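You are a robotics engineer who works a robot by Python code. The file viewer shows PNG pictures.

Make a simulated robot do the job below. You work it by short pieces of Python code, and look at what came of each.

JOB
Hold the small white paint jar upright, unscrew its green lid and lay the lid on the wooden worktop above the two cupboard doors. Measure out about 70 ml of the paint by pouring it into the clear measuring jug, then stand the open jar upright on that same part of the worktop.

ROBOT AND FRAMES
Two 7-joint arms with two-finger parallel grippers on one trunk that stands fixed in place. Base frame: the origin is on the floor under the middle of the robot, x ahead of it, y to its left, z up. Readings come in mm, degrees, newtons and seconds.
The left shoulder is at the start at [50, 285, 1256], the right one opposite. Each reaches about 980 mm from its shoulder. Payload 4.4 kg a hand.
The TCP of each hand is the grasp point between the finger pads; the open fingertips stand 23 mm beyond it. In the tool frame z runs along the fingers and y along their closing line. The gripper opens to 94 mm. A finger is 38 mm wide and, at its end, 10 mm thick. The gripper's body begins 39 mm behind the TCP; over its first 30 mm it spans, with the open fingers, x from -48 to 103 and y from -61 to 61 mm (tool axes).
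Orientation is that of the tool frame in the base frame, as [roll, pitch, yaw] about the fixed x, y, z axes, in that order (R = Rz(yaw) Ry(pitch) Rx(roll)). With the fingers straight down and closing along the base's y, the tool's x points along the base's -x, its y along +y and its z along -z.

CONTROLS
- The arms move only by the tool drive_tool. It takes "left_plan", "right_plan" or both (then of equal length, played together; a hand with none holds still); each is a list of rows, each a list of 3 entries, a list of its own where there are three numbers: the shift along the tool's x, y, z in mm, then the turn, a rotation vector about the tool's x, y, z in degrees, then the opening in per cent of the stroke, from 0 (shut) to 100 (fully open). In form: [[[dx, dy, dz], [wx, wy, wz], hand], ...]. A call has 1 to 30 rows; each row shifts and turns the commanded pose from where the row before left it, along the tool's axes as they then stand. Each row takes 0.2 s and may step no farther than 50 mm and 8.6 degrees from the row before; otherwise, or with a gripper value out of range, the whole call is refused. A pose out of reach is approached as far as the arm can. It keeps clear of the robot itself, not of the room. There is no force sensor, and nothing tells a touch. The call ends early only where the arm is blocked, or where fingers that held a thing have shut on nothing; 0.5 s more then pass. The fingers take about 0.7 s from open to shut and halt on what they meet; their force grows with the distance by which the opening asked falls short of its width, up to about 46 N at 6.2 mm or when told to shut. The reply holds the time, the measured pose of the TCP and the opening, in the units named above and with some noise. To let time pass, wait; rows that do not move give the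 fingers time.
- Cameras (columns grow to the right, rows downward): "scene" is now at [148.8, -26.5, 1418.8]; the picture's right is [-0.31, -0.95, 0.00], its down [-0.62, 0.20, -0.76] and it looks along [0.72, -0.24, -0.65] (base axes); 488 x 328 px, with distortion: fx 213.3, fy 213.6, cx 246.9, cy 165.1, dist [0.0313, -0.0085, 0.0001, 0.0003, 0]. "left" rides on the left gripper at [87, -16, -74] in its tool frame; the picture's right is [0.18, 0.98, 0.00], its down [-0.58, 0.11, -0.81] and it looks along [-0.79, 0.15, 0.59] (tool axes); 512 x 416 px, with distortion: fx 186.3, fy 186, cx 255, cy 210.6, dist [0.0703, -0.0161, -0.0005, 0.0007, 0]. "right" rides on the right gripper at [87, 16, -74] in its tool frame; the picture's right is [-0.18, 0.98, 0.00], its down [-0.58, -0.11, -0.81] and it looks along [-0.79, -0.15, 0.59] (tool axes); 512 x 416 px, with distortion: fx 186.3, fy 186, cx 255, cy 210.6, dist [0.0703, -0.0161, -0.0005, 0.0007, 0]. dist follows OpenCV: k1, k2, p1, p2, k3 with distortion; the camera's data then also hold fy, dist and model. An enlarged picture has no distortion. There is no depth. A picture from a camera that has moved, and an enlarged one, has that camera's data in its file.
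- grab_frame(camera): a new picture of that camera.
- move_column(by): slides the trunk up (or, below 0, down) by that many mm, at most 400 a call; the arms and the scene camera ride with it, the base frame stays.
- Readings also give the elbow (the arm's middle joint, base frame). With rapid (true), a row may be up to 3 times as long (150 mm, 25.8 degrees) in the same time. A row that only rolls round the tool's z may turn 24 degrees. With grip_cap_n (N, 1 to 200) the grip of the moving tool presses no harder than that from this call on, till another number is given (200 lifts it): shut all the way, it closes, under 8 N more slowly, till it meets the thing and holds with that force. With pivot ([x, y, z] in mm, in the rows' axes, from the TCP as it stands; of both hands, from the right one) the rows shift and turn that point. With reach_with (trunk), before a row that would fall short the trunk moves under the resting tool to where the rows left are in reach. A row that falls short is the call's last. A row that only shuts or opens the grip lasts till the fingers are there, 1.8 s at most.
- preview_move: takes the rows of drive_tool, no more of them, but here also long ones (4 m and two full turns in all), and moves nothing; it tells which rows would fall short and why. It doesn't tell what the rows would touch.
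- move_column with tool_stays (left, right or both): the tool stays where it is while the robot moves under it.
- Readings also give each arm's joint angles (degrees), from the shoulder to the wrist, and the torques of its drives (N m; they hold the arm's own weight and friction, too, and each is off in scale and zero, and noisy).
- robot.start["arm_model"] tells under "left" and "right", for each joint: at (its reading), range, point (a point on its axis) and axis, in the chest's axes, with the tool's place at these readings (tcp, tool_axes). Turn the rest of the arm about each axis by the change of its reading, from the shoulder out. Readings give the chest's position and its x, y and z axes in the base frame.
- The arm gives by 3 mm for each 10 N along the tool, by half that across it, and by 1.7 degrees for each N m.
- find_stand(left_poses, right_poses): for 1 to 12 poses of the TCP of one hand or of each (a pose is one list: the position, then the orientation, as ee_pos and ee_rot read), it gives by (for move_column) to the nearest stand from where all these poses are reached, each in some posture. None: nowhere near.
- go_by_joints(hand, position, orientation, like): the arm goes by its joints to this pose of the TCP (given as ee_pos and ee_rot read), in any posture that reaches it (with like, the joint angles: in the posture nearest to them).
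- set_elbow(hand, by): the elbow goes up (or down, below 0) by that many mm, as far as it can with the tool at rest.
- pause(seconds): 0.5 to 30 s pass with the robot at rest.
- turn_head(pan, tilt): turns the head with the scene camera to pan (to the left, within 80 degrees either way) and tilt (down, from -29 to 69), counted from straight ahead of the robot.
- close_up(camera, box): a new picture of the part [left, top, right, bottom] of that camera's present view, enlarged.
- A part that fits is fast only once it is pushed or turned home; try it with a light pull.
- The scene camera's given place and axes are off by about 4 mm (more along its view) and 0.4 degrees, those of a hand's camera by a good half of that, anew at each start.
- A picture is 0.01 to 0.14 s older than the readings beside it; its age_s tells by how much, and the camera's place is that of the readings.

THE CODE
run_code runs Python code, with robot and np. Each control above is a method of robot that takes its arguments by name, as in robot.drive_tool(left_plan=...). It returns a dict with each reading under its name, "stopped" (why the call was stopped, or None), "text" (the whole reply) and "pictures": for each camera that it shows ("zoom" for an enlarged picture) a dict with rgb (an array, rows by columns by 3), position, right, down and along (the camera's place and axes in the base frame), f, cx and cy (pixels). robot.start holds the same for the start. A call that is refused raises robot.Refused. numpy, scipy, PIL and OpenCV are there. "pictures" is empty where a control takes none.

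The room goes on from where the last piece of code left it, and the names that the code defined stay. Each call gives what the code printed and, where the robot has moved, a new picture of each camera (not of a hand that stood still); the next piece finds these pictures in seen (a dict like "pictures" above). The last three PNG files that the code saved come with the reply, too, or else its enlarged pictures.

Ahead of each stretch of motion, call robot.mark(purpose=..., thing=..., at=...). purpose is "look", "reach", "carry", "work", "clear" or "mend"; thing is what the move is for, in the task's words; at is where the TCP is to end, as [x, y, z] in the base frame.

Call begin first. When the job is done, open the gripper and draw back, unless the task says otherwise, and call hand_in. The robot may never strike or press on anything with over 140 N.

Request:
begin()

```text
The code runs in /workdir/runs/start0.
t: 0.0
left_ee_pos: [562.0, 102.1, 1391.3]
left_ee_rot: [-180.0, 0.0, 179.9]
left_finger_gap: 94.1
left_joint angles: [114.6, 24.9, -82.3, 87.5, 112.5, -108.2, 67.7]
left_joint torques: [26.5, -0.02, 7.78, -3.72, -0.15, -0.37, 0.13]
left_elbow: [401.5, 443.1, 1419.8]
right_ee_pos: [361.0, -238.3, 1438.1]
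right_ee_rot: [179.9, 0.1, 179.9]
right_finger_gap: 94.1
right_joint angles: [122.3, 48.7, -71.3, 116.4, -47.9, 115.2, -98.7]
right_joint torques: [13.21, -6.45, 9.46, -4.82, 0.03, -0.04, -0.06]
right_elbow: [290.4, -590.2, 1417.1]
trunk travel left (down, up): [-336.0, 228.0]
chest position: [-0.4, 1.1, 1256.5]
chest axes: [[1.0, 0.0, 0.0], [0.0, 1.0, 0.0], [0.0, 0.0, 1.0]]
head pan, tilt: [-18.0, 40.6]
at 0 s; pictures: scene, right, left
```

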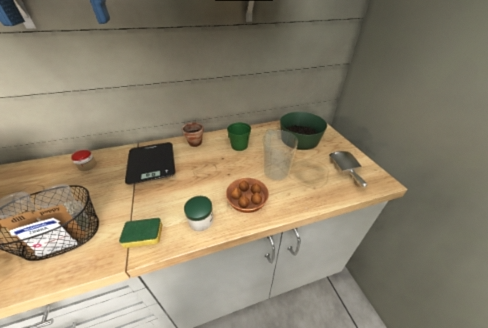

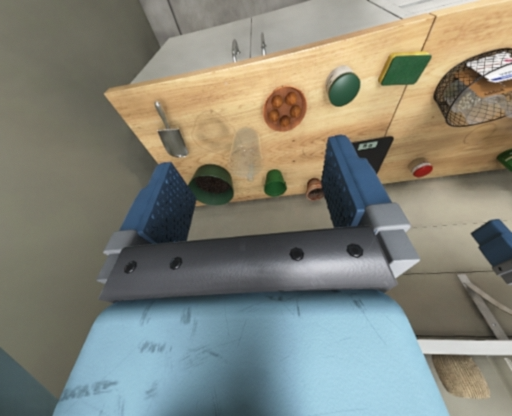

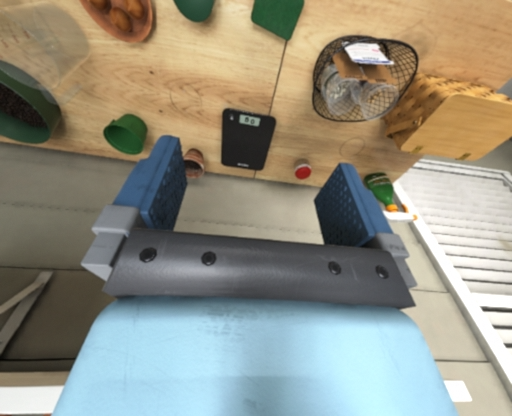

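```python
import json
print({k:(v if k not in('pictures','text','arm_model') else '...') for k,v in robot.start.items()})
print(robot.start['arm_model'])
for c,p in robot.start['pictures'].items(): print(c,{k:v for k,v in p.items() if k!='rgb'})
from PIL import Image
def sv(p,n,s=1):
    im=Image.fromarray(p['rgb']); 
    if s!=1: im=im.resize((int(im.width*s),int(im.height*s)),Image.LANCZOS)
    im.save(n)
r=robot.close_up(camera='scene',box=[165,180,235,240]); z1=r['pictures']['zoom']; sv(z1,'z1.png')
r=robot.close_up(camera='scene',box=[240,115,330,195]); z2=r['pictures']['zoom']; sv(z2,'z2.png')
r=robot.close_up(camera='scene',box=[100,100,420,310]); z3=r['pictures']['zoom']; sv(z3,'z3.png')
print({k:(v if k!='rgb' else v.shape) for k,v in z1.items()})
print(r['text'])
```

```text
{'stopped': None, 'text': '...', 't': 0.0, 'left_ee_pos': [562.0, 102.1, 1391.3], 'left_ee_rot': [-180.0, 0.0, 179.9], 'left_finger_gap': 94.1, 'left_joint angles': [114.6, 24.9, -82.3, 87.5, 112.5, -108.2, 67.7], 'left_joint torques': [26.5, -0.02, 7.78, -3.72, -0.15, -0.37, 0.13], 'left_elbow': [401.5, 443.1, 1419.8], 'right_ee_pos': [361.0, -238.3, 1438.1], 'right_ee_rot': [179.9, 0.1, 179.9], 'right_finger_gap': 94.1, 'right_joint angles': [122.3, 48.7, -71.3, 116.4, -47.9, 115.2, -98.7], 'right_joint torques': [13.21, -6.45, 9.46, -4.82, 0.03, -0.04, -0.06], 'right_elbow': [290.4, -590.2, 1417.1], 'trunk travel left (down, up)': [-336.0, 228.0], 'chest position': [-0.4, 1.1, 1256.5], 'chest axes': [[1.0, 0.0, 0.0], [0.0, 1.0, 0.0], [0.0, 0.0, 1.0]], 'head pan, tilt': [-18.0, 40.6], 'pictures': '...', 'arm_model': '...'}
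{'left': {'at': [114.6, 24.95, -82.31, 87.49, 112.54, -108.18, 67.72], 'range': [[-66.0, 170.0], [-23.0, 147.0], [-147.0, 147.0], [2.0, 144.0], [-164.0, 164.0], [-115.0, 115.0], [-172.0, 172.0]], 'point': [[50.0, 209.4, 0.0], [50.0, 285.0, 0.0], [153.9, 338.1, 47.6], [402.7, 444.2, 164.4], [465.0, 340.9, 211.7], [563.0, 101.7, 296.5], [563.0, 101.7, 241.5]], 'axis': [[0.0, -1.0, 0.0], [-0.4163, 0.0, 0.9092], [-0.8244, -0.4218, -0.3774], [0.4639, -0.1213, -0.8776], [-0.3602, 0.8792, -0.312], [-0.9253, -0.3791, 0.0001], [0.0001, 0.0, 1.0]], 'slides': [False, False, False, False, False, False, False], 'tcp': [563.0, 101.7, 134.5], 'tool_axes': [[-1.0, 0.0, 0.0001], [0.0, 1.0, 0.0], [-0.0001, 0.0, -1.0]]}, 'right': {'at': [122.32, 48.73, -71.3, 116.43, -47.94, 115.16, -98.66], 'range': [[-66.0, 170.0], [-23.0, 147.0], [-147.0, 147.0], [2.0, 144.0], [-164.0, 164.0], [-115.0, 115.0], [-172.0, 172.0]], 'point': [[50.0, -209.4, 0.0], [50.0, -285.0, 0.0], [120.2, -379.7, 44.4], [292.7, -588.2, 161.2], [324.1, -481.6, 227.9], [361.4, -238.5, 343.9], [361.4, -238.4, 288.9]], 'axis': [[0.0, -1.0, 0.0], [0.5347, 0.0, -0.845], [0.5574, -0.7516, 0.3527], [-0.7101, -0.2115, 0.6716], [0.1371, 0.894, 0.4265], [-0.9885, 0.1515, 0.0], [0.0002, 0.0015, -1.0]], 'slides': [False, False, False, False, False, False, False], 'tcp': [361.4, -238.2, 181.9], 'tool_axes': [[-1.0, 0.001, -0.0002], [0.001, 1.0, 0.0015], [0.0002, 0.0015, -1.0]]}}
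scene {'position': array([ 148.8,  -26.5, 1418.8]), 'right': array([-0.3097, -0.9508,  0.    ]), 'down': array([-0.6189,  0.2016, -0.7591]), 'along': array([ 0.7218, -0.2351, -0.6509]), 'f': 213.3, 'cx': 246.9, 'cy': 165.1, 'fy': 213.6, 'dist': array([ 0.0313, -0.0085,  0.0001,  0.0003,  0.    ]), 'model': 'radial', 'age_s': 0.045}
right {'position': array([ 275.2, -223.3, 1511.9]), 'right': array([0.1845, 0.9828, 0.0011]), 'down': array([ 0.5814, -0.11  ,  0.8061]), 'along': array([ 0.7924, -0.1481, -0.5918]), 'f': 186.3, 'cx': 255.0, 'cy': 210.6, 'fy': 186.0, 'dist': array([ 0.0703, -0.0161, -0.0005,  0.0007,  0.    ]), 'model': 'radial', 'age_s': 0.034}
left {'position': array([ 475.8,   86.5, 1465.3]), 'right': array([-1.833e-01,  9.831e-01, -3.000e-04]), 'down': array([0.58  , 0.1084, 0.8073]), 'along': array([ 0.7937,  0.1478, -0.5901]), 'f': 186.3, 'cx': 255.0, 'cy': 210.6, 'fy': 186.0, 'dist': array([ 0.0703, -0.0161, -0.0005,  0.0007,  0.    ]), 'model': 'radial', 'age_s': 0.014}
{'position': array([ 148.8,  -26.5, 1418.8]), 'right': array([-0.3097, -0.9508,  0.    ]), 'down': array([-0.6189,  0.2016, -0.7591]), 'along': array([ 0.7218, -0.2351, -0.6509]), 'f': 1170.2, 'cx': 500.2, 'cy': -81.3, 'age_s': 0.045, 'rgb': (327, 488, 3)}
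1.55 times; it has an f, cx and cy of its own
at 0 s; pictures: z1.png, z2.png, z3.png
```

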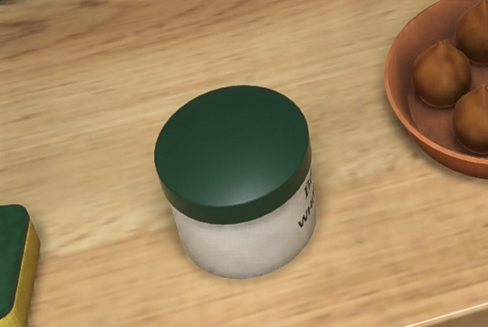

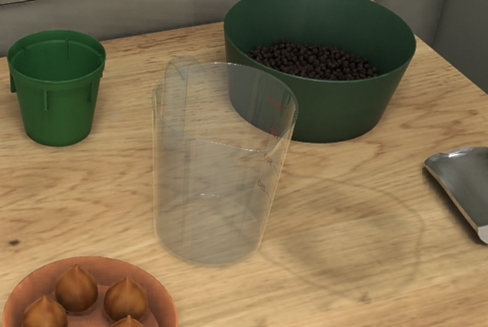

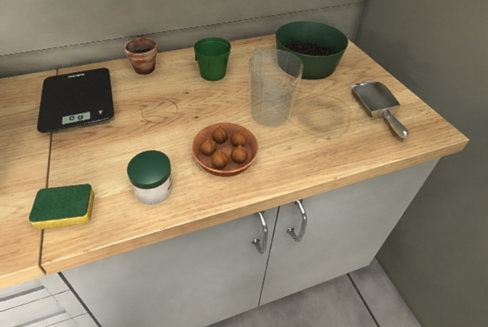

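```python
Z={}
def cu(cam,box,name,s=1):
    r=robot.close_up(camera=cam,box=box); p=r['pictures']['zoom']; Z[name]=p; sv(p,name+'.png',s); print(name,p['rgb'].shape,p['f'],p['cx'],p['cy']); return p
Z['z1']=z1;Z['z2']=z2;Z['z3']=z3
cu('right',[305,55,385,120],'r_jar',2)
cu('right',[205,120,285,185],'r_jug',2)
cu('left',[0,0,130,110],'l_jug',2)
```

```text
r_jar (416, 512, 3) 1240.1 -318.9 994.9
r_jug (416, 512, 3) 1198.1 319.7 577.0
l_jug (416, 512, 3) 749.5 971.1 792.9
at 0 s; pictures: r_jar.png, r_jug.png, l_jug.png
```

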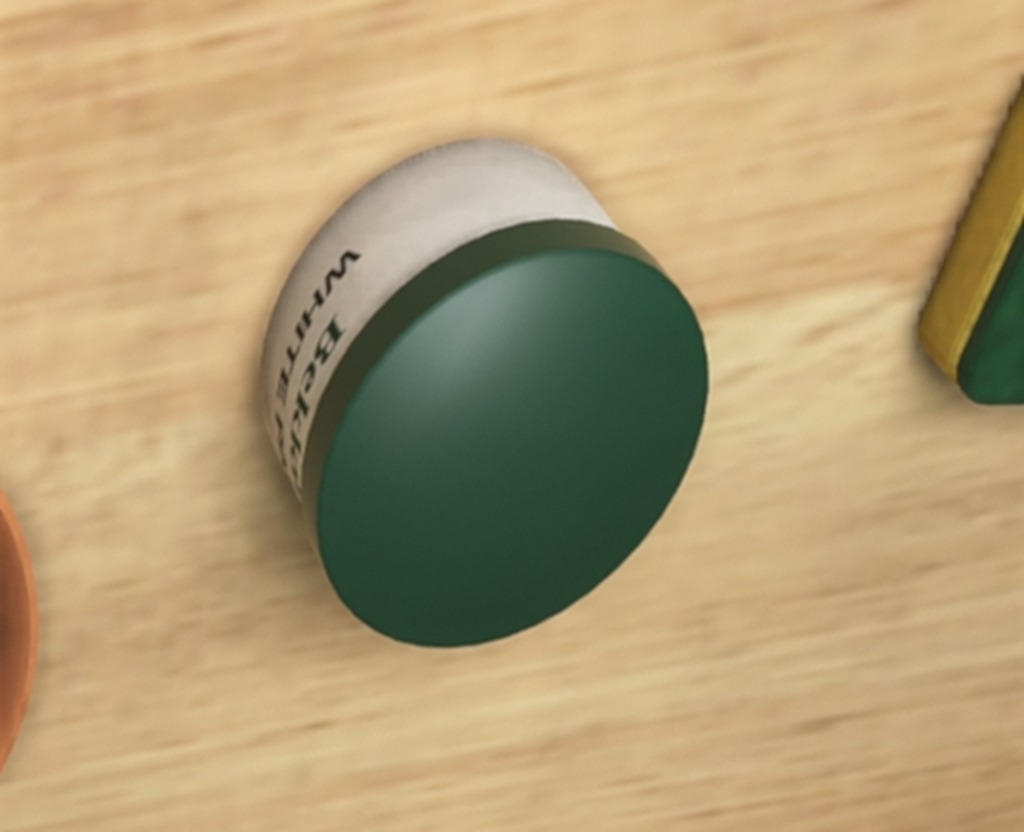

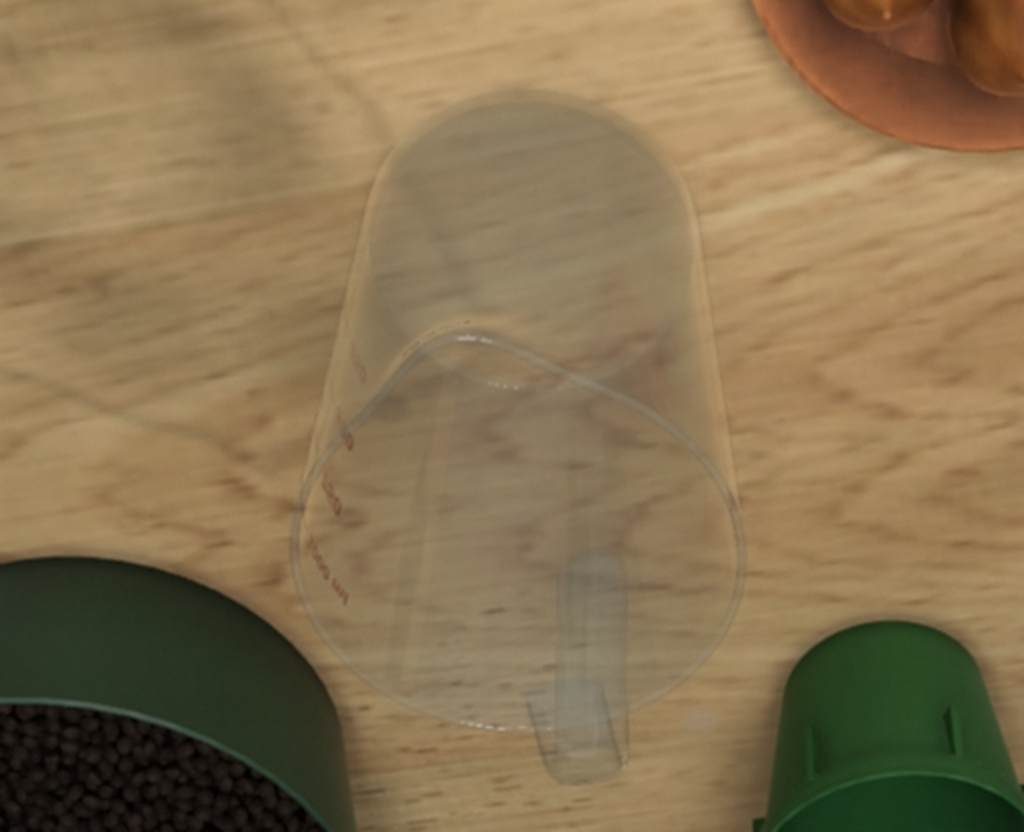

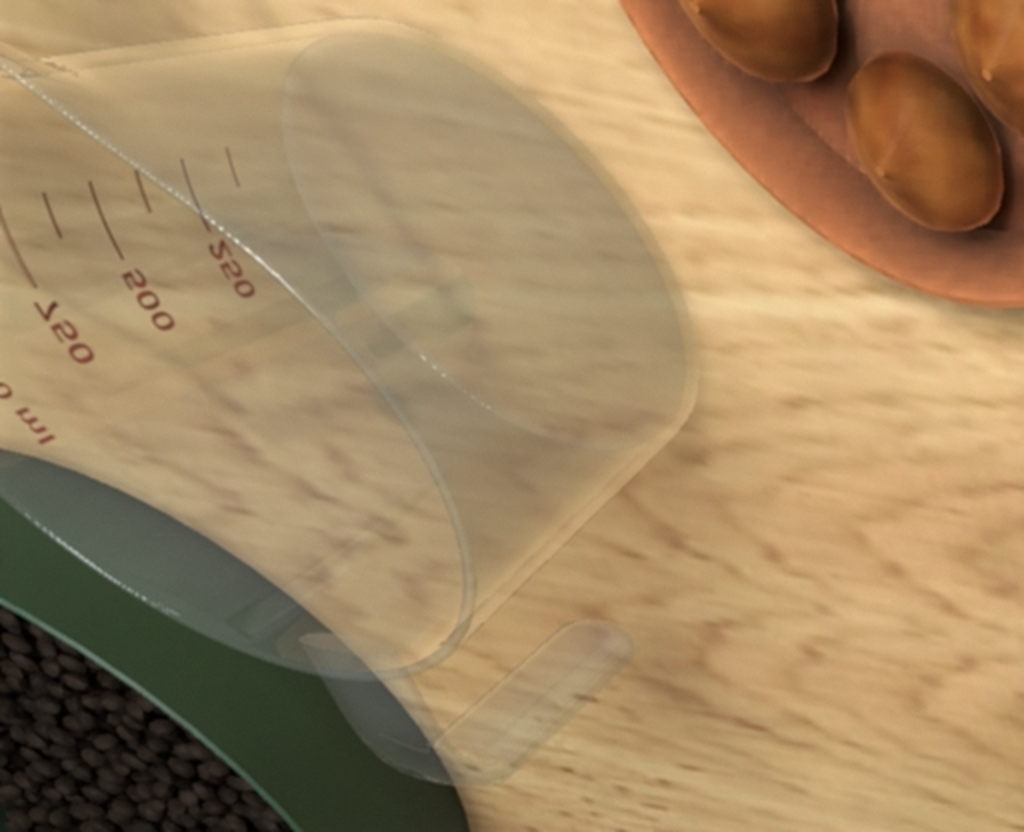

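```python
import cv2
from scipy.spatial.transform import Rotation as Rot
from scipy.optimize import least_squares
def ray(p,u,v):
    if 'dist' in p and p.get('dist') is not None:
        K=np.array([[p['f'],0,p['cx']],[0,p.get('fy',p['f']),p['cy']],[0,0,1]])
        x,y=cv2.undistortPoints(np.array([[[u,v]]],float),K,np.array(p['dist'],float))[0,0]
    else:
        x=(u-p['cx'])/p['f']; y=(v-p['cy'])/p.get('fy',p['f'])
    d=x*p['right']+y*p['down']+p['along']; return np.array(p['position'],float),d/np.linalg.norm(d)
def proj(p,P):
    P=np.atleast_2d(np.array(P,float))-p['position']
    x=P@p['right'];y=P@p['down'];z=P@p['along']; x=x/z;y=y/z
    if 'dist' in p and p.get('dist') is not None:
        k1,k2,p1,p2,k3=p['dist']; r2=x*x+y*y; g=1+k1*r2+k2*r2*r2+k3*r2**3
        x,y=x*g+2*p1*x*y+p2*(r2+2*x*x), y*g+p1*(r2+2*y*y)+2*p2*x*y
    return np.c_[p['cx']+p['f']*x,p['cy']+p.get('fy',p['f'])*y]
def tri(rs):
    A=np.zeros((3,3));b=np.zeros(3)
    for o,d in rs:
        M=np.eye(3)-np.outer(d,d);A+=M;b+=M@o
    X=np.linalg.solve(A,b)
    return X,[round(float(np.linalg.norm(np.cross(X-o,d))),1) for o,d in rs]
def onz(p,u,v,z):
    o,d=ray(p,u,v); return o+d*(z-o[2])/d[2]
S0=robot.start['pictures']
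print(tri([ray(S0['scene'],407,190),ray(S0['right'],105,95)]))
print(tri([ray(S0['scene'],126,270),ray(S0['right'],436,16)]))
print(tri([ray(Z['z1'],232,146),ray(Z['r_jar'],256,224)]))
cu('scene',[105,135,185,190],'s_scale',2)
cu('left',[205,100,290,180],'l_scale',2)
cu('left',[160,0,320,60],'l_jar',2)
```

```text
(array([ 471.33165252, -739.91293802,  846.73307432]), [6.0, 6.0])
(array([464.78686377, 180.21498699, 867.78652852]), [7.4, 7.4])
(array([556.31921333, -17.16744439, 927.83332814]), [6.2, 6.2])
s_scale (327, 488, 3) 1273.8 847.3 179.0
l_scale (416, 512, 3) 994.6 295.6 578.3
l_jar (416, 512, 3) 623.4 303.7 669.8
at 0 s; pictures: s_scale.png, l_scale.png, l_jar.png
```

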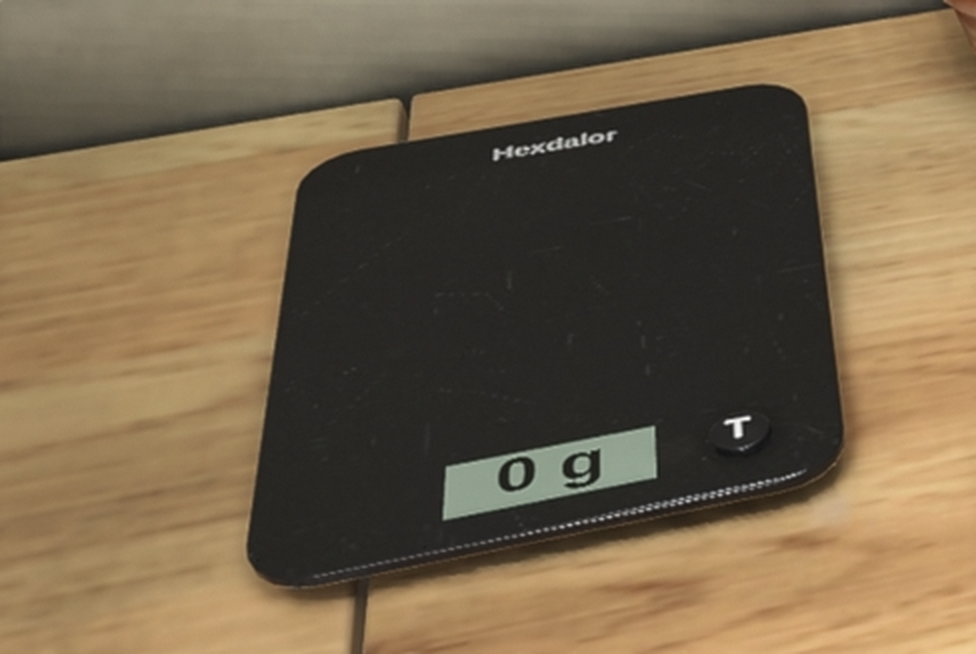

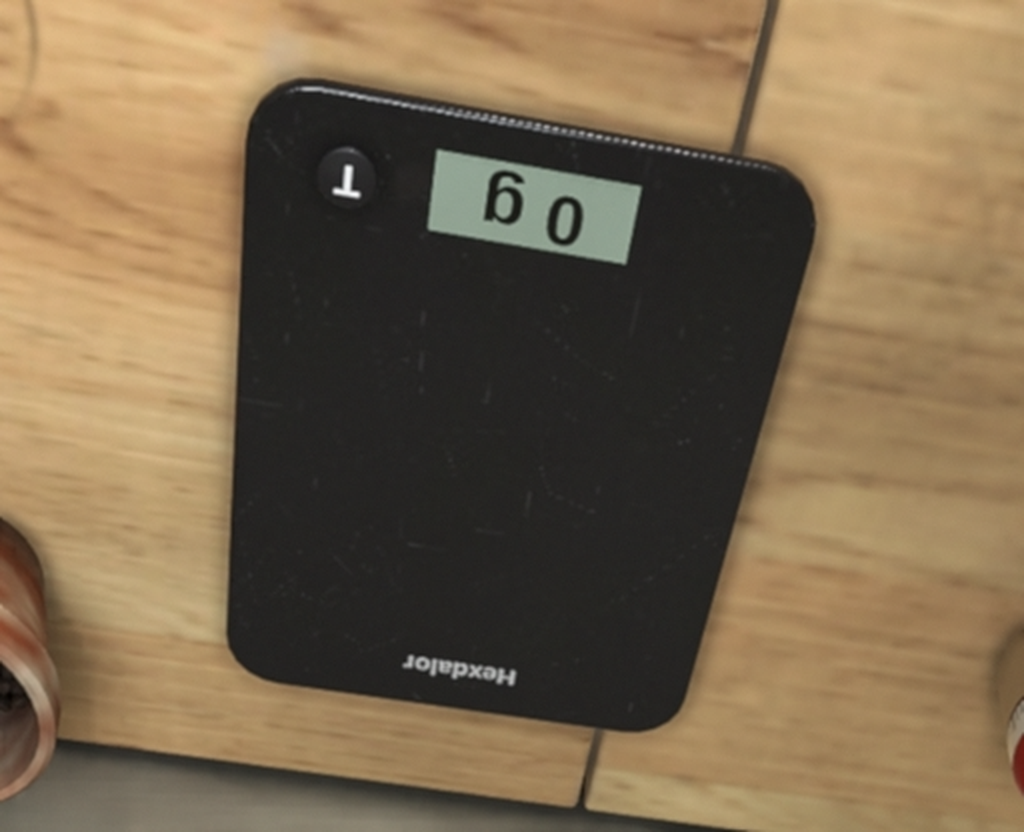

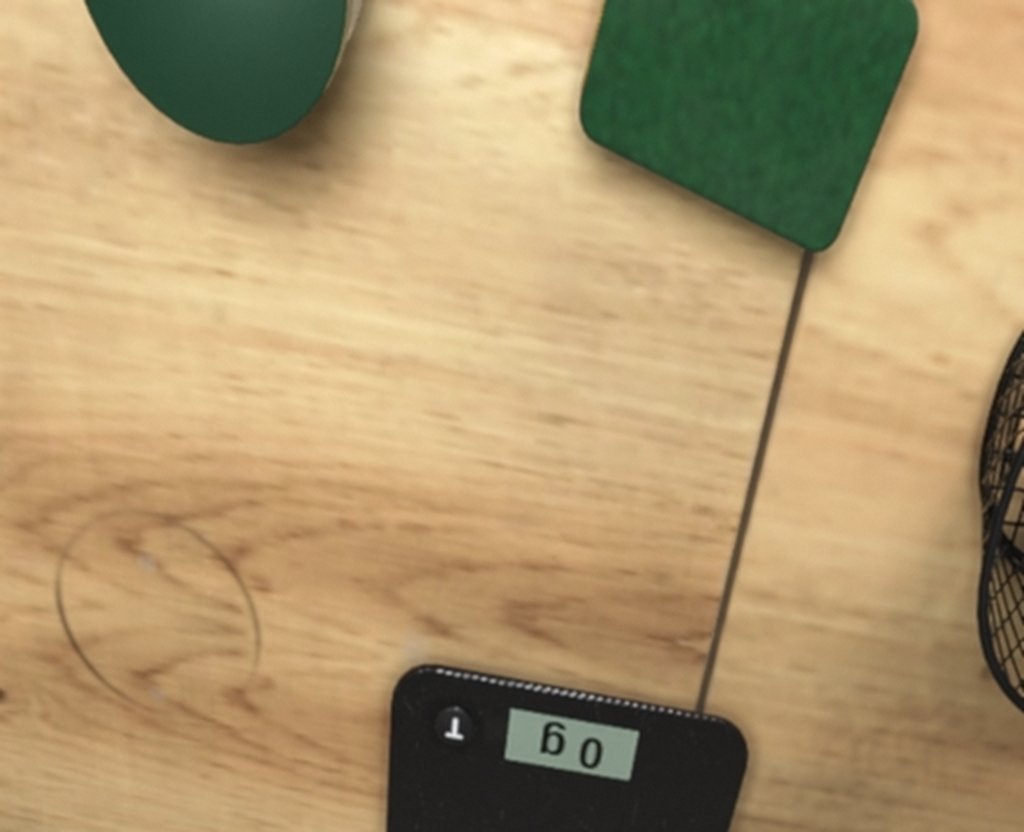

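```python
def tiles(cam,boxes):
    return [robot.close_up(camera=cam,box=b)['pictures']['zoom'] for b in boxes]
def ortho(ps,z0,xr=(420,1120),yr=(-780,420),res=1.0):
    xs=np.arange(xr[1],xr[0],-res); ys=np.arange(yr[1],yr[0],-res)
    Y,X=np.meshgrid(ys,xs); P=np.c_[X.ravel(),Y.ravel(),np.full(X.size,z0)]
    out=np.zeros(X.shape+(3,),np.uint8); best=np.zeros(X.shape)
    for p in ps:
        uv=proj(p,P); dep=((P-p['position'])@p['along']).reshape(X.shape)
        u=uv[:,0].reshape(X.shape).astype(np.float32); v=uv[:,1].reshape(X.shape).astype(np.float32)
        h,w=p['rgb'].shape[:2]
        m=np.minimum(np.minimum(u,w-1-u),np.minimum(v,h-1-v)); m[dep<=0]=-1
        im=cv2.remap(p['rgb'],u,v,cv2.INTER_LINEAR)
        k=m>best; out[k]=im[k]; best[k]=m[k]
    return out
def grid(x0,y0,x1,y1,w,h):
    nx=int(np.ceil((x1-x0-w)/(w*.85)))+1; ny=int(np.ceil((y1-y0-h)/(h*.85)))+1
    return [[int(a),int(b),int(a)+w,int(b)+h] for a in np.linspace(x0,x1-w,nx) for b in np.linspace(y0,y1-h,ny)]
T0={'scene':tiles('scene',grid(40,105,420,300,120,80)),'right':tiles('right',grid(100,10,500,210,110,90)),'left':tiles('left',grid(0,0,400,190,128,104))}
for c in T0:
    o=ortho(T0[c],860); Image.fromarray(o).save('o_'+c+'.png')
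print(robot.grab_frame(camera='scene')['text'])
```

```text
taken
at 0 s; pictures: o_scene.png, o_right.png, o_left.png
```

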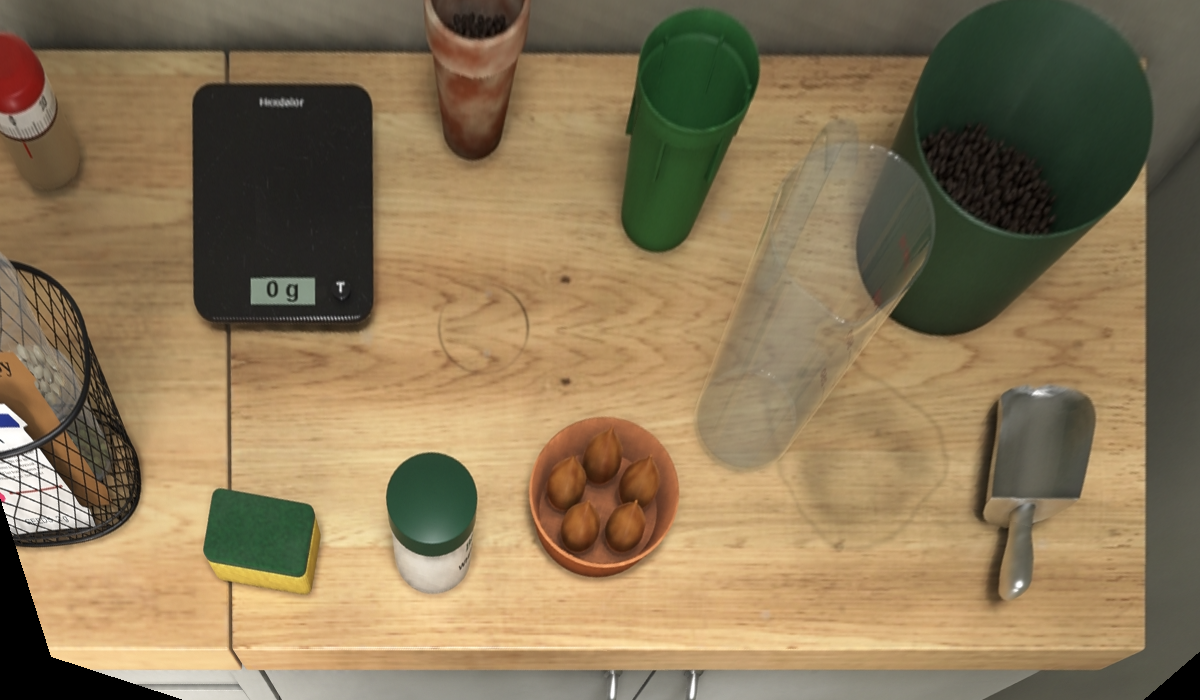

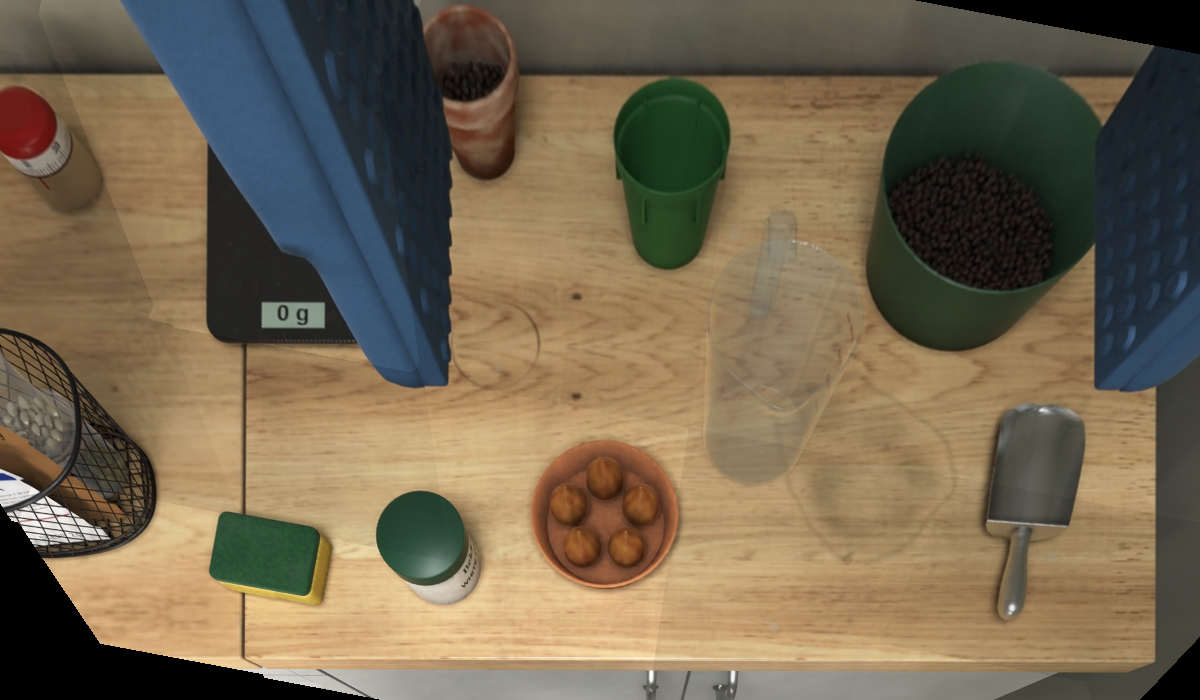

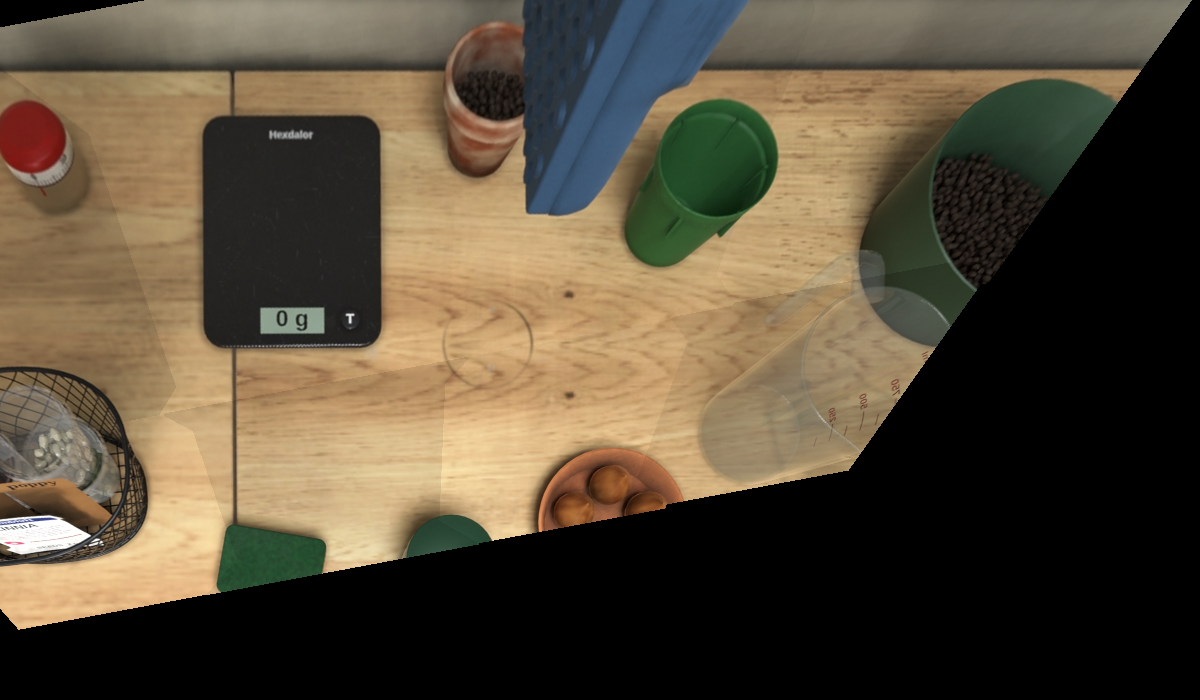

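```python
XR=(420,1120);YR=(-780,420)
def hp(o):
    g=cv2.cvtColor(o,cv2.COLOR_RGB2GRAY).astype(np.float32); 
    return cv2.GaussianBlur(g,(0,0),1.0)-cv2.GaussianBlur(g,(0,0),6)
def woodmask(o):
    h=cv2.cvtColor(cv2.GaussianBlur(o,(0,0),3),cv2.COLOR_RGB2HSV)
    return (h[...,0]>=11)&(h[...,0]<=24)&(h[...,1]>70)&(h[...,2]>90)
def match(oa,ob,z0,hw=24,sr=30,step=24,th=0.6,xr=XR,yr=YR,res=1.0):
    a=hp(oa);b=hp(ob);ma=woodmask(oa);mb=woodmask(ob);out=[]
    for i in range(hw+sr,a.shape[0]-hw-sr,step):
        for j in range(hw+sr,a.shape[1]-hw-sr,step):
            if ma[i-hw:i+hw+1,j-hw:j+hw+1].mean()<.98: continue
            R=cv2.matchTemplate(b[i-hw-sr:i+hw+sr+1,j-hw-sr:j+hw+sr+1],a[i-hw:i+hw+1,j-hw:j+hw+1],cv2.TM_CCOEFF_NORMED)
            _,mx,_,(x,y)=cv2.minMaxLoc(R)
            if mx<th or x in(0,2*sr) or y in (0,2*sr): continue
            ii=i+y-sr;jj=j+x-sr
            if mb[ii-hw:ii+hw+1,jj-hw:jj+hw+1].mean()<.98: continue
            cxx=(R[y,x-1]-2*mx+R[y,x+1]); 
            if -cxx<0.015: continue
            dx=.5*(R[y,x-1]-R[y,x+1])/cxx; dy=.5*(R[y-1,x]-R[y+1,x])/(R[y-1,x]-2*mx+R[y+1,x])
            out.append([[xr[1]-i*res,yr[1]-j*res,z0],[xr[1]-(ii+dy)*res,yr[1]-(jj+dx)*res,z0]])
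    return np.array(out)
O={c:ortho(T0[c],860) for c in T0}
def camdirs(p,P):
    A=np.array([p['right'],p['down'],p['along']]); d=(P-p['position'])@A.T; return d/np.linalg.norm(d,axis=1)[:,None]
OBS=[]
def pose_only(p): return {k:p[k] for k in('position','right','down','along')}
for a,b in [('scene','right'),('scene','left'),('right','left')]:
    m=match(O[a],O[b],860); print(a,b,len(m),np.median(m[:,1]-m[:,0],axis=0))
    OBS.append((a,pose_only(T0[a][0]),camdirs(T0[a][0],m[:,0]),b,pose_only(T0[b][0]),camdirs(T0[b][0],m[:,1])))
CI={'scene':0,'right':1,'left':2}
def corr(p,e):
    A=np.array([p['right'],p['down'],p['along']]).T
    A2=A@Rot.from_rotvec(np.radians(e[3:6])).as_matrix()
    q=dict(p); q['position']=p['position']+A@e[:3]; q['right'],q['down'],q['along']=A2.T; return q
def hit(p,d,z):
    D=d@np.array([p['right'],p['down'],p['along']]); return p['position']+D*((z-p['position'][2])/D[:,2])[:,None]
SIG=np.array([4,4,6,.4,.4,.4]+[2.4,2.4,3.5,.25,.25,.25]*2)
def resid(x):
    r=[x[:18]/SIG]
    for a,pa,da,b,pb,db in OBS:
        A=hit(corr(pa,x[6*CI[a]:6*CI[a]+6]),da,x[18]);B=hit(corr(pb,x[6*CI[b]:6*CI[b]+6]),db,x[18])
        e=(A-B)[:,:2].ravel()/0.6
        r.append(np.sign(e)*np.sqrt(2*np.log1p(e*e/2)))
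    return np.concatenate(r)
x0=np.r_[np.zeros(18),870]
def resid0(x):
    r=[x[:18]/SIG]
    for a,pa,da,b,pb,db in OBS:
        A=hit(corr(pa,x[6*CI[a]:6*CI[a]+6]),da,x[18]);B=hit(corr(pb,x[6*CI[b]:6*CI[b]+6]),db,x[18])
        r.append((A-B)[:,:2].ravel()/2)
    return np.concatenate(r)
s=least_squares(resid0,x0,loss='soft_l1'); s=least_squares(resid,s.x); CAL=s.x
np.set_printoptions(precision=2,suppress=True,linewidth=150)
print(CAL[:18].reshape(3,6),CAL[18]); print(np.sqrt(np.diag(np.linalg.inv(s.jac.T@s.jac)))); print(np.median(abs(s.fun[18:]))*.6)
```

```text
scene right 339 [-14.00598145 -10.40356445   0.        ]
scene left 199 [-15.13513184  -4.25744629   0.        ]
right left 197 [1.14892578 7.58929443 0.        ]
[[ 3.01 -2.18  0.07 -0.2   0.46 -0.3 ]
 [ 5.93  0.47 -1.59 -0.11  0.29 -0.17]
 [-4.45 -2.19 -1.27  0.25 -0.37 -0.07]] 882.2484766875463
[1.7  2.2  2.38 0.03 0.12 0.1  2.11 1.61 2.31 0.05 0.13 0.1  1.97 1.77 2.67 0.07 0.12 0.1  5.83]
0.1372469391342097
at 0 s; pictures: none, as the robot has not moved
```

```python
def C(p,cam): return corr(p,CAL[6*CI[cam]:6*CI[cam]+6])
def circ(c,r,z,n=180):
    t=np.linspace(0,2*np.pi,n,endpoint=False); return np.c_[c[0]+r*np.cos(t),c[1]+r*np.sin(t),np.full(n,z)]
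def draw(p,curves,name,s=2,dots=True):
    im=cv2.resize(p['rgb'],None,fx=s,fy=s,interpolation=cv2.INTER_CUBIC).copy()
    cols=[(255,0,0),(0,255,255),(255,0,255),(255,255,0),(0,0,255),(0,255,0)]
    for i,P in enumerate(curves):
        uv=(proj(p,P)+.5)*s-.5
        for u,v in uv:
            if abs(u)<1e4 and abs(v)<1e4: cv2.circle(im,(int(round(u)),int(round(v))),1,cols[i%6],-1)
    Image.fromarray(im).save(name)
ps=C(Z['z1'],'scene');pr=C(Z['r_jar'],'right');pl=C(Z['l_jar'],'left')
h=lambda pts:[((u+.5)/2-.5,(v+.5)/2-.5) for u,v in pts]
top=[(ps,[(154.5,152),(246,85),(309,135),(218,206),(175,112),(285,185),(170,188)]),(pr,h([(708,380),(450,646),(319,520),(580,250),(400,340),(620,568),(680,297),(350,610)])),(pl,h([(240,143),(85,0),(345,30),(150,100)]))]
def fitc(obs,x0,fix={}):
    def f(x):
        x=x.copy()
        for k,v in fix.items(): x[k]=v
        return [np.linalg.norm(onz(p,u,v,x[2])[:2]-x[:2])-x[3] for p,pts in obs for u,v in pts]
    s=least_squares(f,x0); x=s.x
    for k,v in fix.items(): x[k]=v
    return x,np.std(s.fun)
L,e=fitc(top,[555,-15,940,38]);print('lidtop',L,e)
Lb,e=fitc([(ps,[(222,224),(180,211),(270,213),(300,184)]),(pr,h([(560,218),(450,252),(360,340),(310,450),(610,225)]))],L-[0,0,15,0],{0:L[0],1:L[1],3:L[3]});print('lidbot',Lb,e)
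B,e=fitc([(ps,[(238,278),(200,267),(280,267),(308,238),(184,248)]),(pr,h([(485,139),(390,168),(300,255),(264,370),(545,155)]))],L-[0,0,60,0],{0:L[0],1:L[1]});print('bot',B,e)
B2,e=fitc([(ps,[(238,278),(200,267),(280,267),(308,238),(184,248)]),(pr,h([(485,139),(390,168),(300,255),(264,370),(545,155)]))],L-[0,0,60,0]);print('bot',B2,e)
js=C(Z['z2'],'scene');jr=C(Z['r_jug'],'right');jl=C(Z['l_jug'],'left')
JR,e=fitc([(js,[(297,110),(220,62),(270,75),(153,97)]),(jr,h([(293,545),(744,560),(500,729),(350,665),(700,672),(690,445)])),(jl,h([(475,580),(390,680),(150,605),(420,440),(40,530)]))],[680,-325,1030,55]);print('jugrim',JR,e)
JB,e=fitc([(js,[(210,267),(170,252),(245,258)]),(jr,h([(530,88),(420,122),(640,130),(500,386)])),(jl,h([(700,350),(600,160),(480,55),(440,375),(285,110)]))],[680,-325,882,45]);print('jugbot',JB,e)
cs=[circ(L,L[3],L[2],60),circ(L,L[3],Lb[2],60),circ(B,B[3],B[2],60)]
draw(ps,cs,'a.png');draw(pr,cs,'b.png')
draw(js,[circ(JR,JR[3],JR[2],60),circ(JB,JB[3],JB[2],60)],'c.png')
```

```text
lidtop [544.7  -21.62 947.91  38.2 ] 0.6022789064029224
lidbot [544.7  -21.62 933.67  38.2 ] 0.6861062803529434
bot [544.7  -21.62 881.83  35.77] 0.25562103781274714
bot [544.6  -21.38 881.63  35.65] 0.19487787096663206
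jugrim [ 674.29 -320.75 1024.32   58.14] 0.644242262818285
jugbot [ 673.33 -320.3   884.72   49.06] 0.925254050882165
at 0 s; pictures: a.png, b.png, c.png
```

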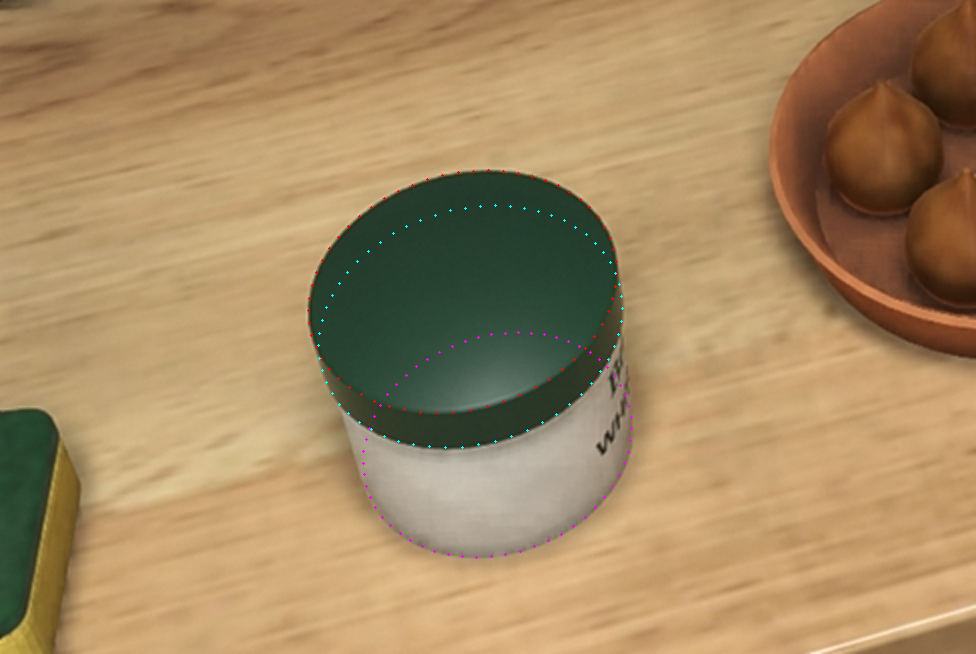

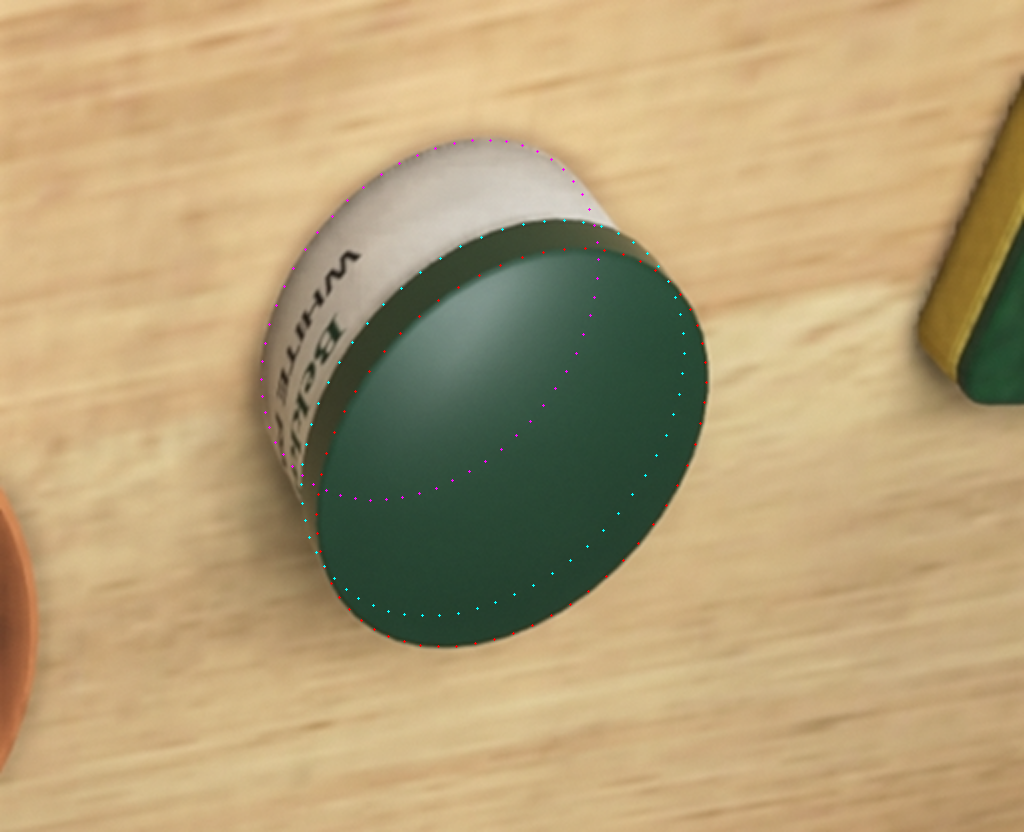

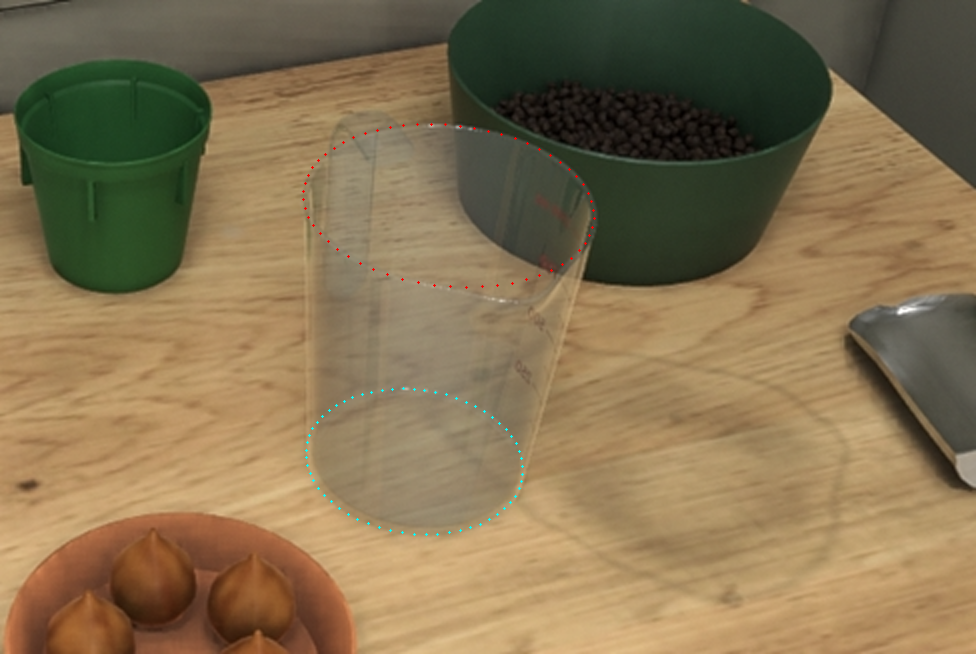

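```python
AM=robot.start['arm_model']
def fk(hand,q,chest=np.array([-0.4,1.1,1256.5]),full=False):
    m=AM[hand]; R=np.eye(3); t=np.zeros(3); pts=[]
    for i in range(7):
        p=np.array(m['point'][i]); a=np.array(m['axis'][i]); a=a/np.linalg.norm(a)
        pts.append(R@p+t+chest)
        Ri=Rot.from_rotvec(a*np.radians(q[i]-m['at'][i])).as_matrix()
        t=R@(p-Ri@p)+t; R=R@Ri
    P=R@np.array(m['tcp'])+t+chest; Rt=R@np.array(m['tool_axes']).T
    return (P,Rt,pts) if full else (P,Rt)
def ik(hand,P,R,q0,chest=np.array([-0.4,1.1,1256.5]),w=0.02,mid=0.0):
    rg=np.array(AM[hand]['range']); c=rg.mean(1); hw=(rg[:,1]-rg[:,0])/2
    def f(q):
        p,r=fk(hand,q,chest); return np.r_[p-P,np.degrees(Rot.from_matrix(R.T@r).as_rotvec())*4,w*(q-q0),mid*((q-c)/hw)**3]
    s=least_squares(f,np.clip(q0,rg[:,0]+1,rg[:,1]-1),bounds=(rg[:,0],rg[:,1])); return s.x,np.linalg.norm(s.fun[:6])
def Rhold(yaw,th):
    y=np.radians(yaw);t=np.radians(th); hd=np.array([np.cos(y),np.sin(y),0]);up=np.array([0,0,1.])
    z=hd*np.cos(t)-up*np.sin(t); x=hd*np.sin(t)+up*np.cos(t); return np.c_[x,np.cross(z,x),z]
def Rdown(a): return Rhold(a,90)   # tool x (camera) points to heading a
rng=np.random.default_rng(0)
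def sols(hand,P,R,n=10,**k):
    rg=np.array(AM[hand]['range']); out=[]
    for i in range(n):
        q,e=ik(hand,np.array(P,float),R,rng.uniform(rg[:,0],rg[:,1]),w=0,mid=1,**k)
        if e<1.5 and not any(np.abs(q-o).max()<8 for o in out): out.append(q)
    for q in out: print('   ',q.round(0),fk(hand,q,full=True,**k)[2][3].round(0))
for hand,yaws in(('right',(0,30,50)),('left',(0,-30,-50))):
    for y in yaws:
        print(hand,'hold',y); sols(hand,[535,-22,912],Rhold(y,20),6)
print('pour');sols('right',[674,-345,1085],Rhold(60,85),6)
print('lid');sols('left',[545,-22,958],Rdown(30),6)
```

```text
right hold 0
    [  26.   17.  -65.  108.  -34.  -76. -110.] [ 237. -388.  895.]
right hold 30
    [  45.   32.  -84.  112.  -18.  -51. -103.] [ 313. -487.  999.]
    [ 47.  32. -85. 112. 162.  51.  78.] [ 319. -488. 1006.]
right hold 50
    [  2.  -1. -20. 110.  37. -51. 144.] [  82. -271.  837.]
    [  56.   36.  -93.  110.  -13.  -28. -104.] [ 338. -516. 1057.]
left hold 0
    [ 12.   1. -50. 104. 135.  65.  55.] [149. 280. 848.]
    [  28.   11.  -67.  104.  -35.  -78. -109.] [249. 348. 892.]
left hold -30
    [  46.   25.  -85.  108.  -18.  -54. -104.] [330. 447. 988.]
left hold -50
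    [  3.  -4. -24. 107.  31. -49. 147.] [ 90. 248. 840.]
    [  72.   27. -112.  107.  157.   36.  101.] [ 411.  460. 1129.]
pour
    [ 91.  49. -93.  87.  93. -83. 158.] [ 340. -588. 1262.]
    [ 93.  49. -96.  87. -86.  82. -22.] [ 340. -588. 1271.]
lid
    [ 82.  13. -99.  92.  81. -80. -70.] [ 458.  362. 1194.]
at 0 s; pictures: none, as the robot has not moved
```

```python
ST=dict(robot.start)
def eul(R): return Rot.from_matrix(R).as_euler('xyz',degrees=True)
def Rof(e): return Rot.from_euler('xyz',e,degrees=True).as_matrix()
q0=np.array(ST['right_joint angles'])
q1,e=ik('right',np.array([450,-76,960.]),Rhold(30,22),np.array([45,32,-84,112,-18,-51,-103.]));print(q1,e)
for s in np.linspace(0,1,9):
    P,R,pts=fk('right',q0+(q1-q0)*s,full=True); print(P.round(0),R[:,2],pts[3].round(0),pts[5].round(0))
q=q1
for P,R in [([535,-28,912],Rhold(30,22)),([560,-100,1050],Rhold(25,22)),([612,-330,1060],Rhold(10,22)),([605,-330,1065],Rhold(10,55)),([610,-330,1080],Rhold(10,90)),([620,-330,1085],Rhold(10,110))]:
    q,e=ik('right',np.array(P,float),R,q,mid=1);print(q.round(0),round(e,1),fk('right',q,full=True)[2][3].round(0))
o=ortho([C(p,'scene') for p in T0['scene']],882.2); o2=ortho([C(p,'right') for p in T0['right']],882.2)
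Image.fromarray((o//2+o2//2)).save('o.png')
```

```text
[  44.14   41.86  -84.97  130.12  -15.84  -59.53 -105.71] 0.0021839732050836294
[ 361. -237. 1438.] [-0.  0. -1.] [ 292. -587. 1418.] [ 361. -237. 1600.]
[ 380. -169. 1378.] [-0.2   0.33 -0.92] [ 321. -582. 1375.] [ 412. -223. 1528.]
[ 391. -108. 1335.] [-0.34  0.63 -0.7 ] [ 342. -578. 1328.] [ 446. -210. 1448.]
[ 407.  -60. 1301.] [-0.34  0.85 -0.4 ] [ 354. -573. 1277.] [ 463. -198. 1365.]
[ 432.  -29. 1265.] [-0.19  0.98 -0.11] [ 357. -569. 1224.] [ 463. -187. 1283.]
[ 462.  -15. 1215.] [0.09 0.99 0.06] [ 351. -564. 1171.] [ 447. -176. 1205.]
[ 484.  -20. 1144.] [0.42 0.91 0.07] [ 336. -559. 1118.] [ 416. -167. 1133.]
[ 484.  -41. 1055.] [ 0.68  0.72 -0.1 ] [ 311. -554. 1069.] [ 373. -159. 1071.]
[450. -76. 960.] [ 0.8   0.46 -0.37] [ 278. -549. 1024.] [ 320. -151. 1021.]
[  46.   32.  -84.  112.  -15.  -51. -105.] 0.0 [ 316. -492. 1006.]
[  59.   42.  -79.  124.    4.  -59. -109.] 0.0 [ 329. -552. 1093.]
[  59.   67.  -75.  120.    9.  -45. -105.] 0.0 [ 210. -662. 1166.]
[  71.   63.  -76.  116.   56.  -66. -133.] 0.0 [ 250. -648. 1193.]
[  81.   52.  -80.   99.   85.  -94. -144.] 0.0 [ 319. -604. 1218.]
[  88.   45.  -89.   86.   99. -106. -148.] 0.0 [ 360. -568. 1244.]
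at 0 s; pictures: o.png
```

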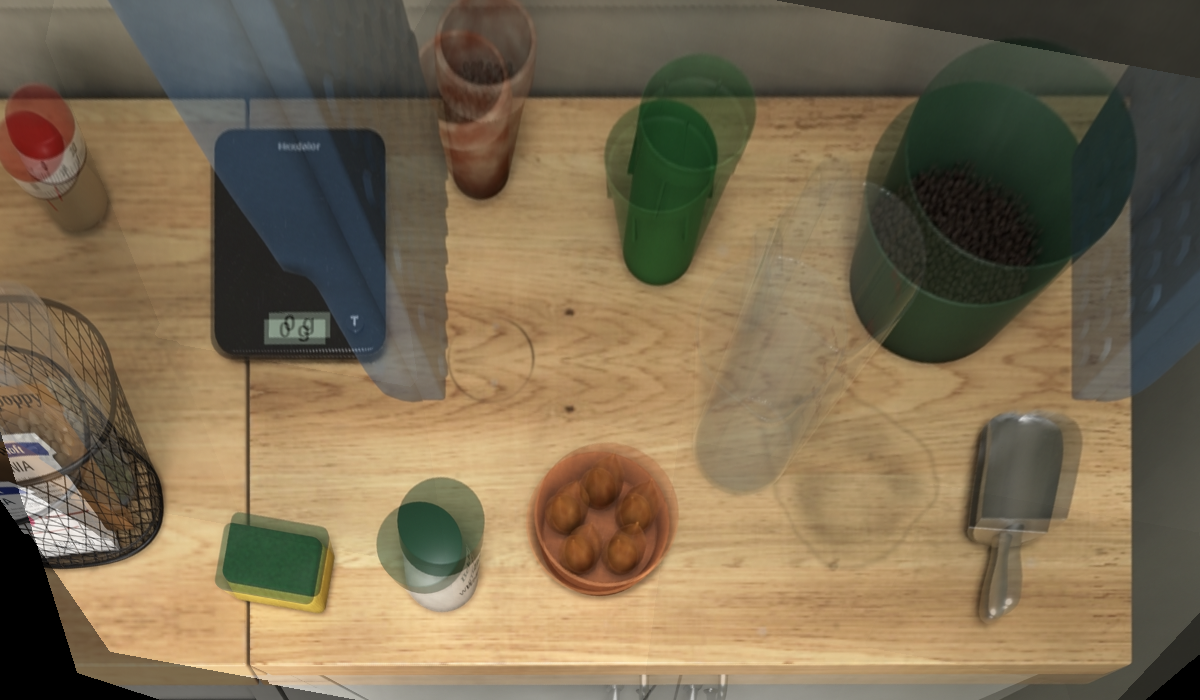

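```python
def upd(r,show=True):
    for k,v in r.items():
        if k not in('pictures','text'): ST[k]=v
    if show: print(r['text'])
    return r
robot.mark(purpose='reach',thing='white paint jar',at=[535,-28,912])
r=upd(robot.go_by_joints(hand='right',position=[455,-74,962],orientation=[float(a) for a in eul(Rhold(30,22))],like=[float(a) for a in q1]))
```

```text
t: 4.4
left_ee_pos: [562.0, 102.1, 1391.2]
left_ee_rot: [-180.0, 0.0, 179.9]
left_finger_gap: 94.1
left_joint angles: [114.5, 25.0, -82.2, 87.5, 112.4, -108.2, 67.8]
left_joint torques: [26.89, 0.32, 8.12, -3.96, 0.02, -0.34, 0.17]
left_elbow: [401.5, 443.1, 1419.8]
right_ee_pos: [454.2, -74.3, 961.6]
right_ee_rot: [-179.5, -68.1, 29.4]
right_finger_gap: 94.1
right_joint angles: [44.0, 41.3, -84.2, 129.6, -15.3, -59.5, -106.1]
right_joint torques: [12.86, 3.48, 10.14, 5.89, -0.51, 0.43, -0.16]
right_elbow: [281.8, -548.2, 1021.3]
trunk travel left (down, up): [-336.0, 228.0]
chest position: [-0.4, 1.1, 1256.9]
chest axes: [[1.0, 0.0, 0.0], [0.0, 1.0, 0.0], [0.0, 0.0, 1.0]]
head pan, tilt: [-18.0, 40.6]
at 4 s; pictures: scene, right
```

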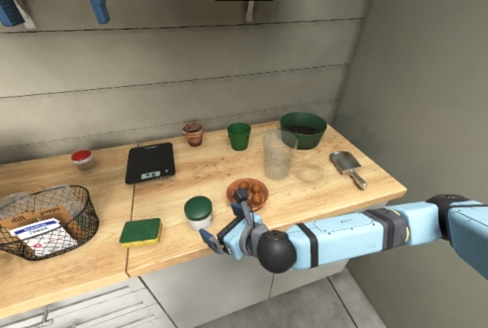

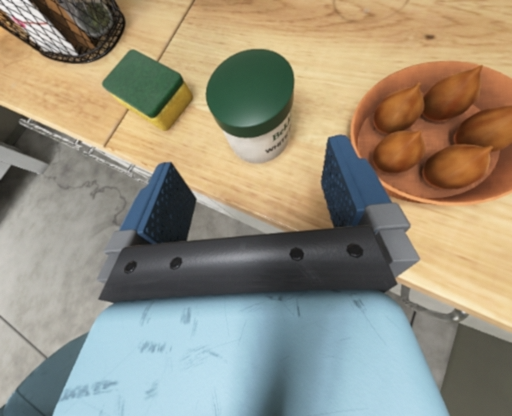

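```python
T1={'right':tiles('right',grid(100,0,512,230,150,122))}
ST1=dict(ST)
cu('right',[180,35,325,170],'r1_jar',2)
cu('scene',[180,185,310,280],'s1_hand',2)
Z['r1']=robot.grab_frame(camera='right')['pictures']['right']; sv(Z['r1'],'r1.png',2)
print([ (p['position'],p['along']*100) for p in T1['right'][:3]])
```

```text
r1_jar (416, 512, 3) 606.7 264.1 546.5
s1_hand (327, 488, 3) 743.2 250.6 -69.1
[(array([ 431.8, -107.8, 1069.3]), array([ 14.28,  25.74, -95.57])), (array([ 431.8, -107.8, 1069.3]), array([ 14.28,  25.74, -95.57])), (array([ 431.8, -107.8, 1069.3]), array([ 14.28,  25.74, -95.57]))]
at 4 s; pictures: r1_jar.png, s1_hand.png, r1.png
```

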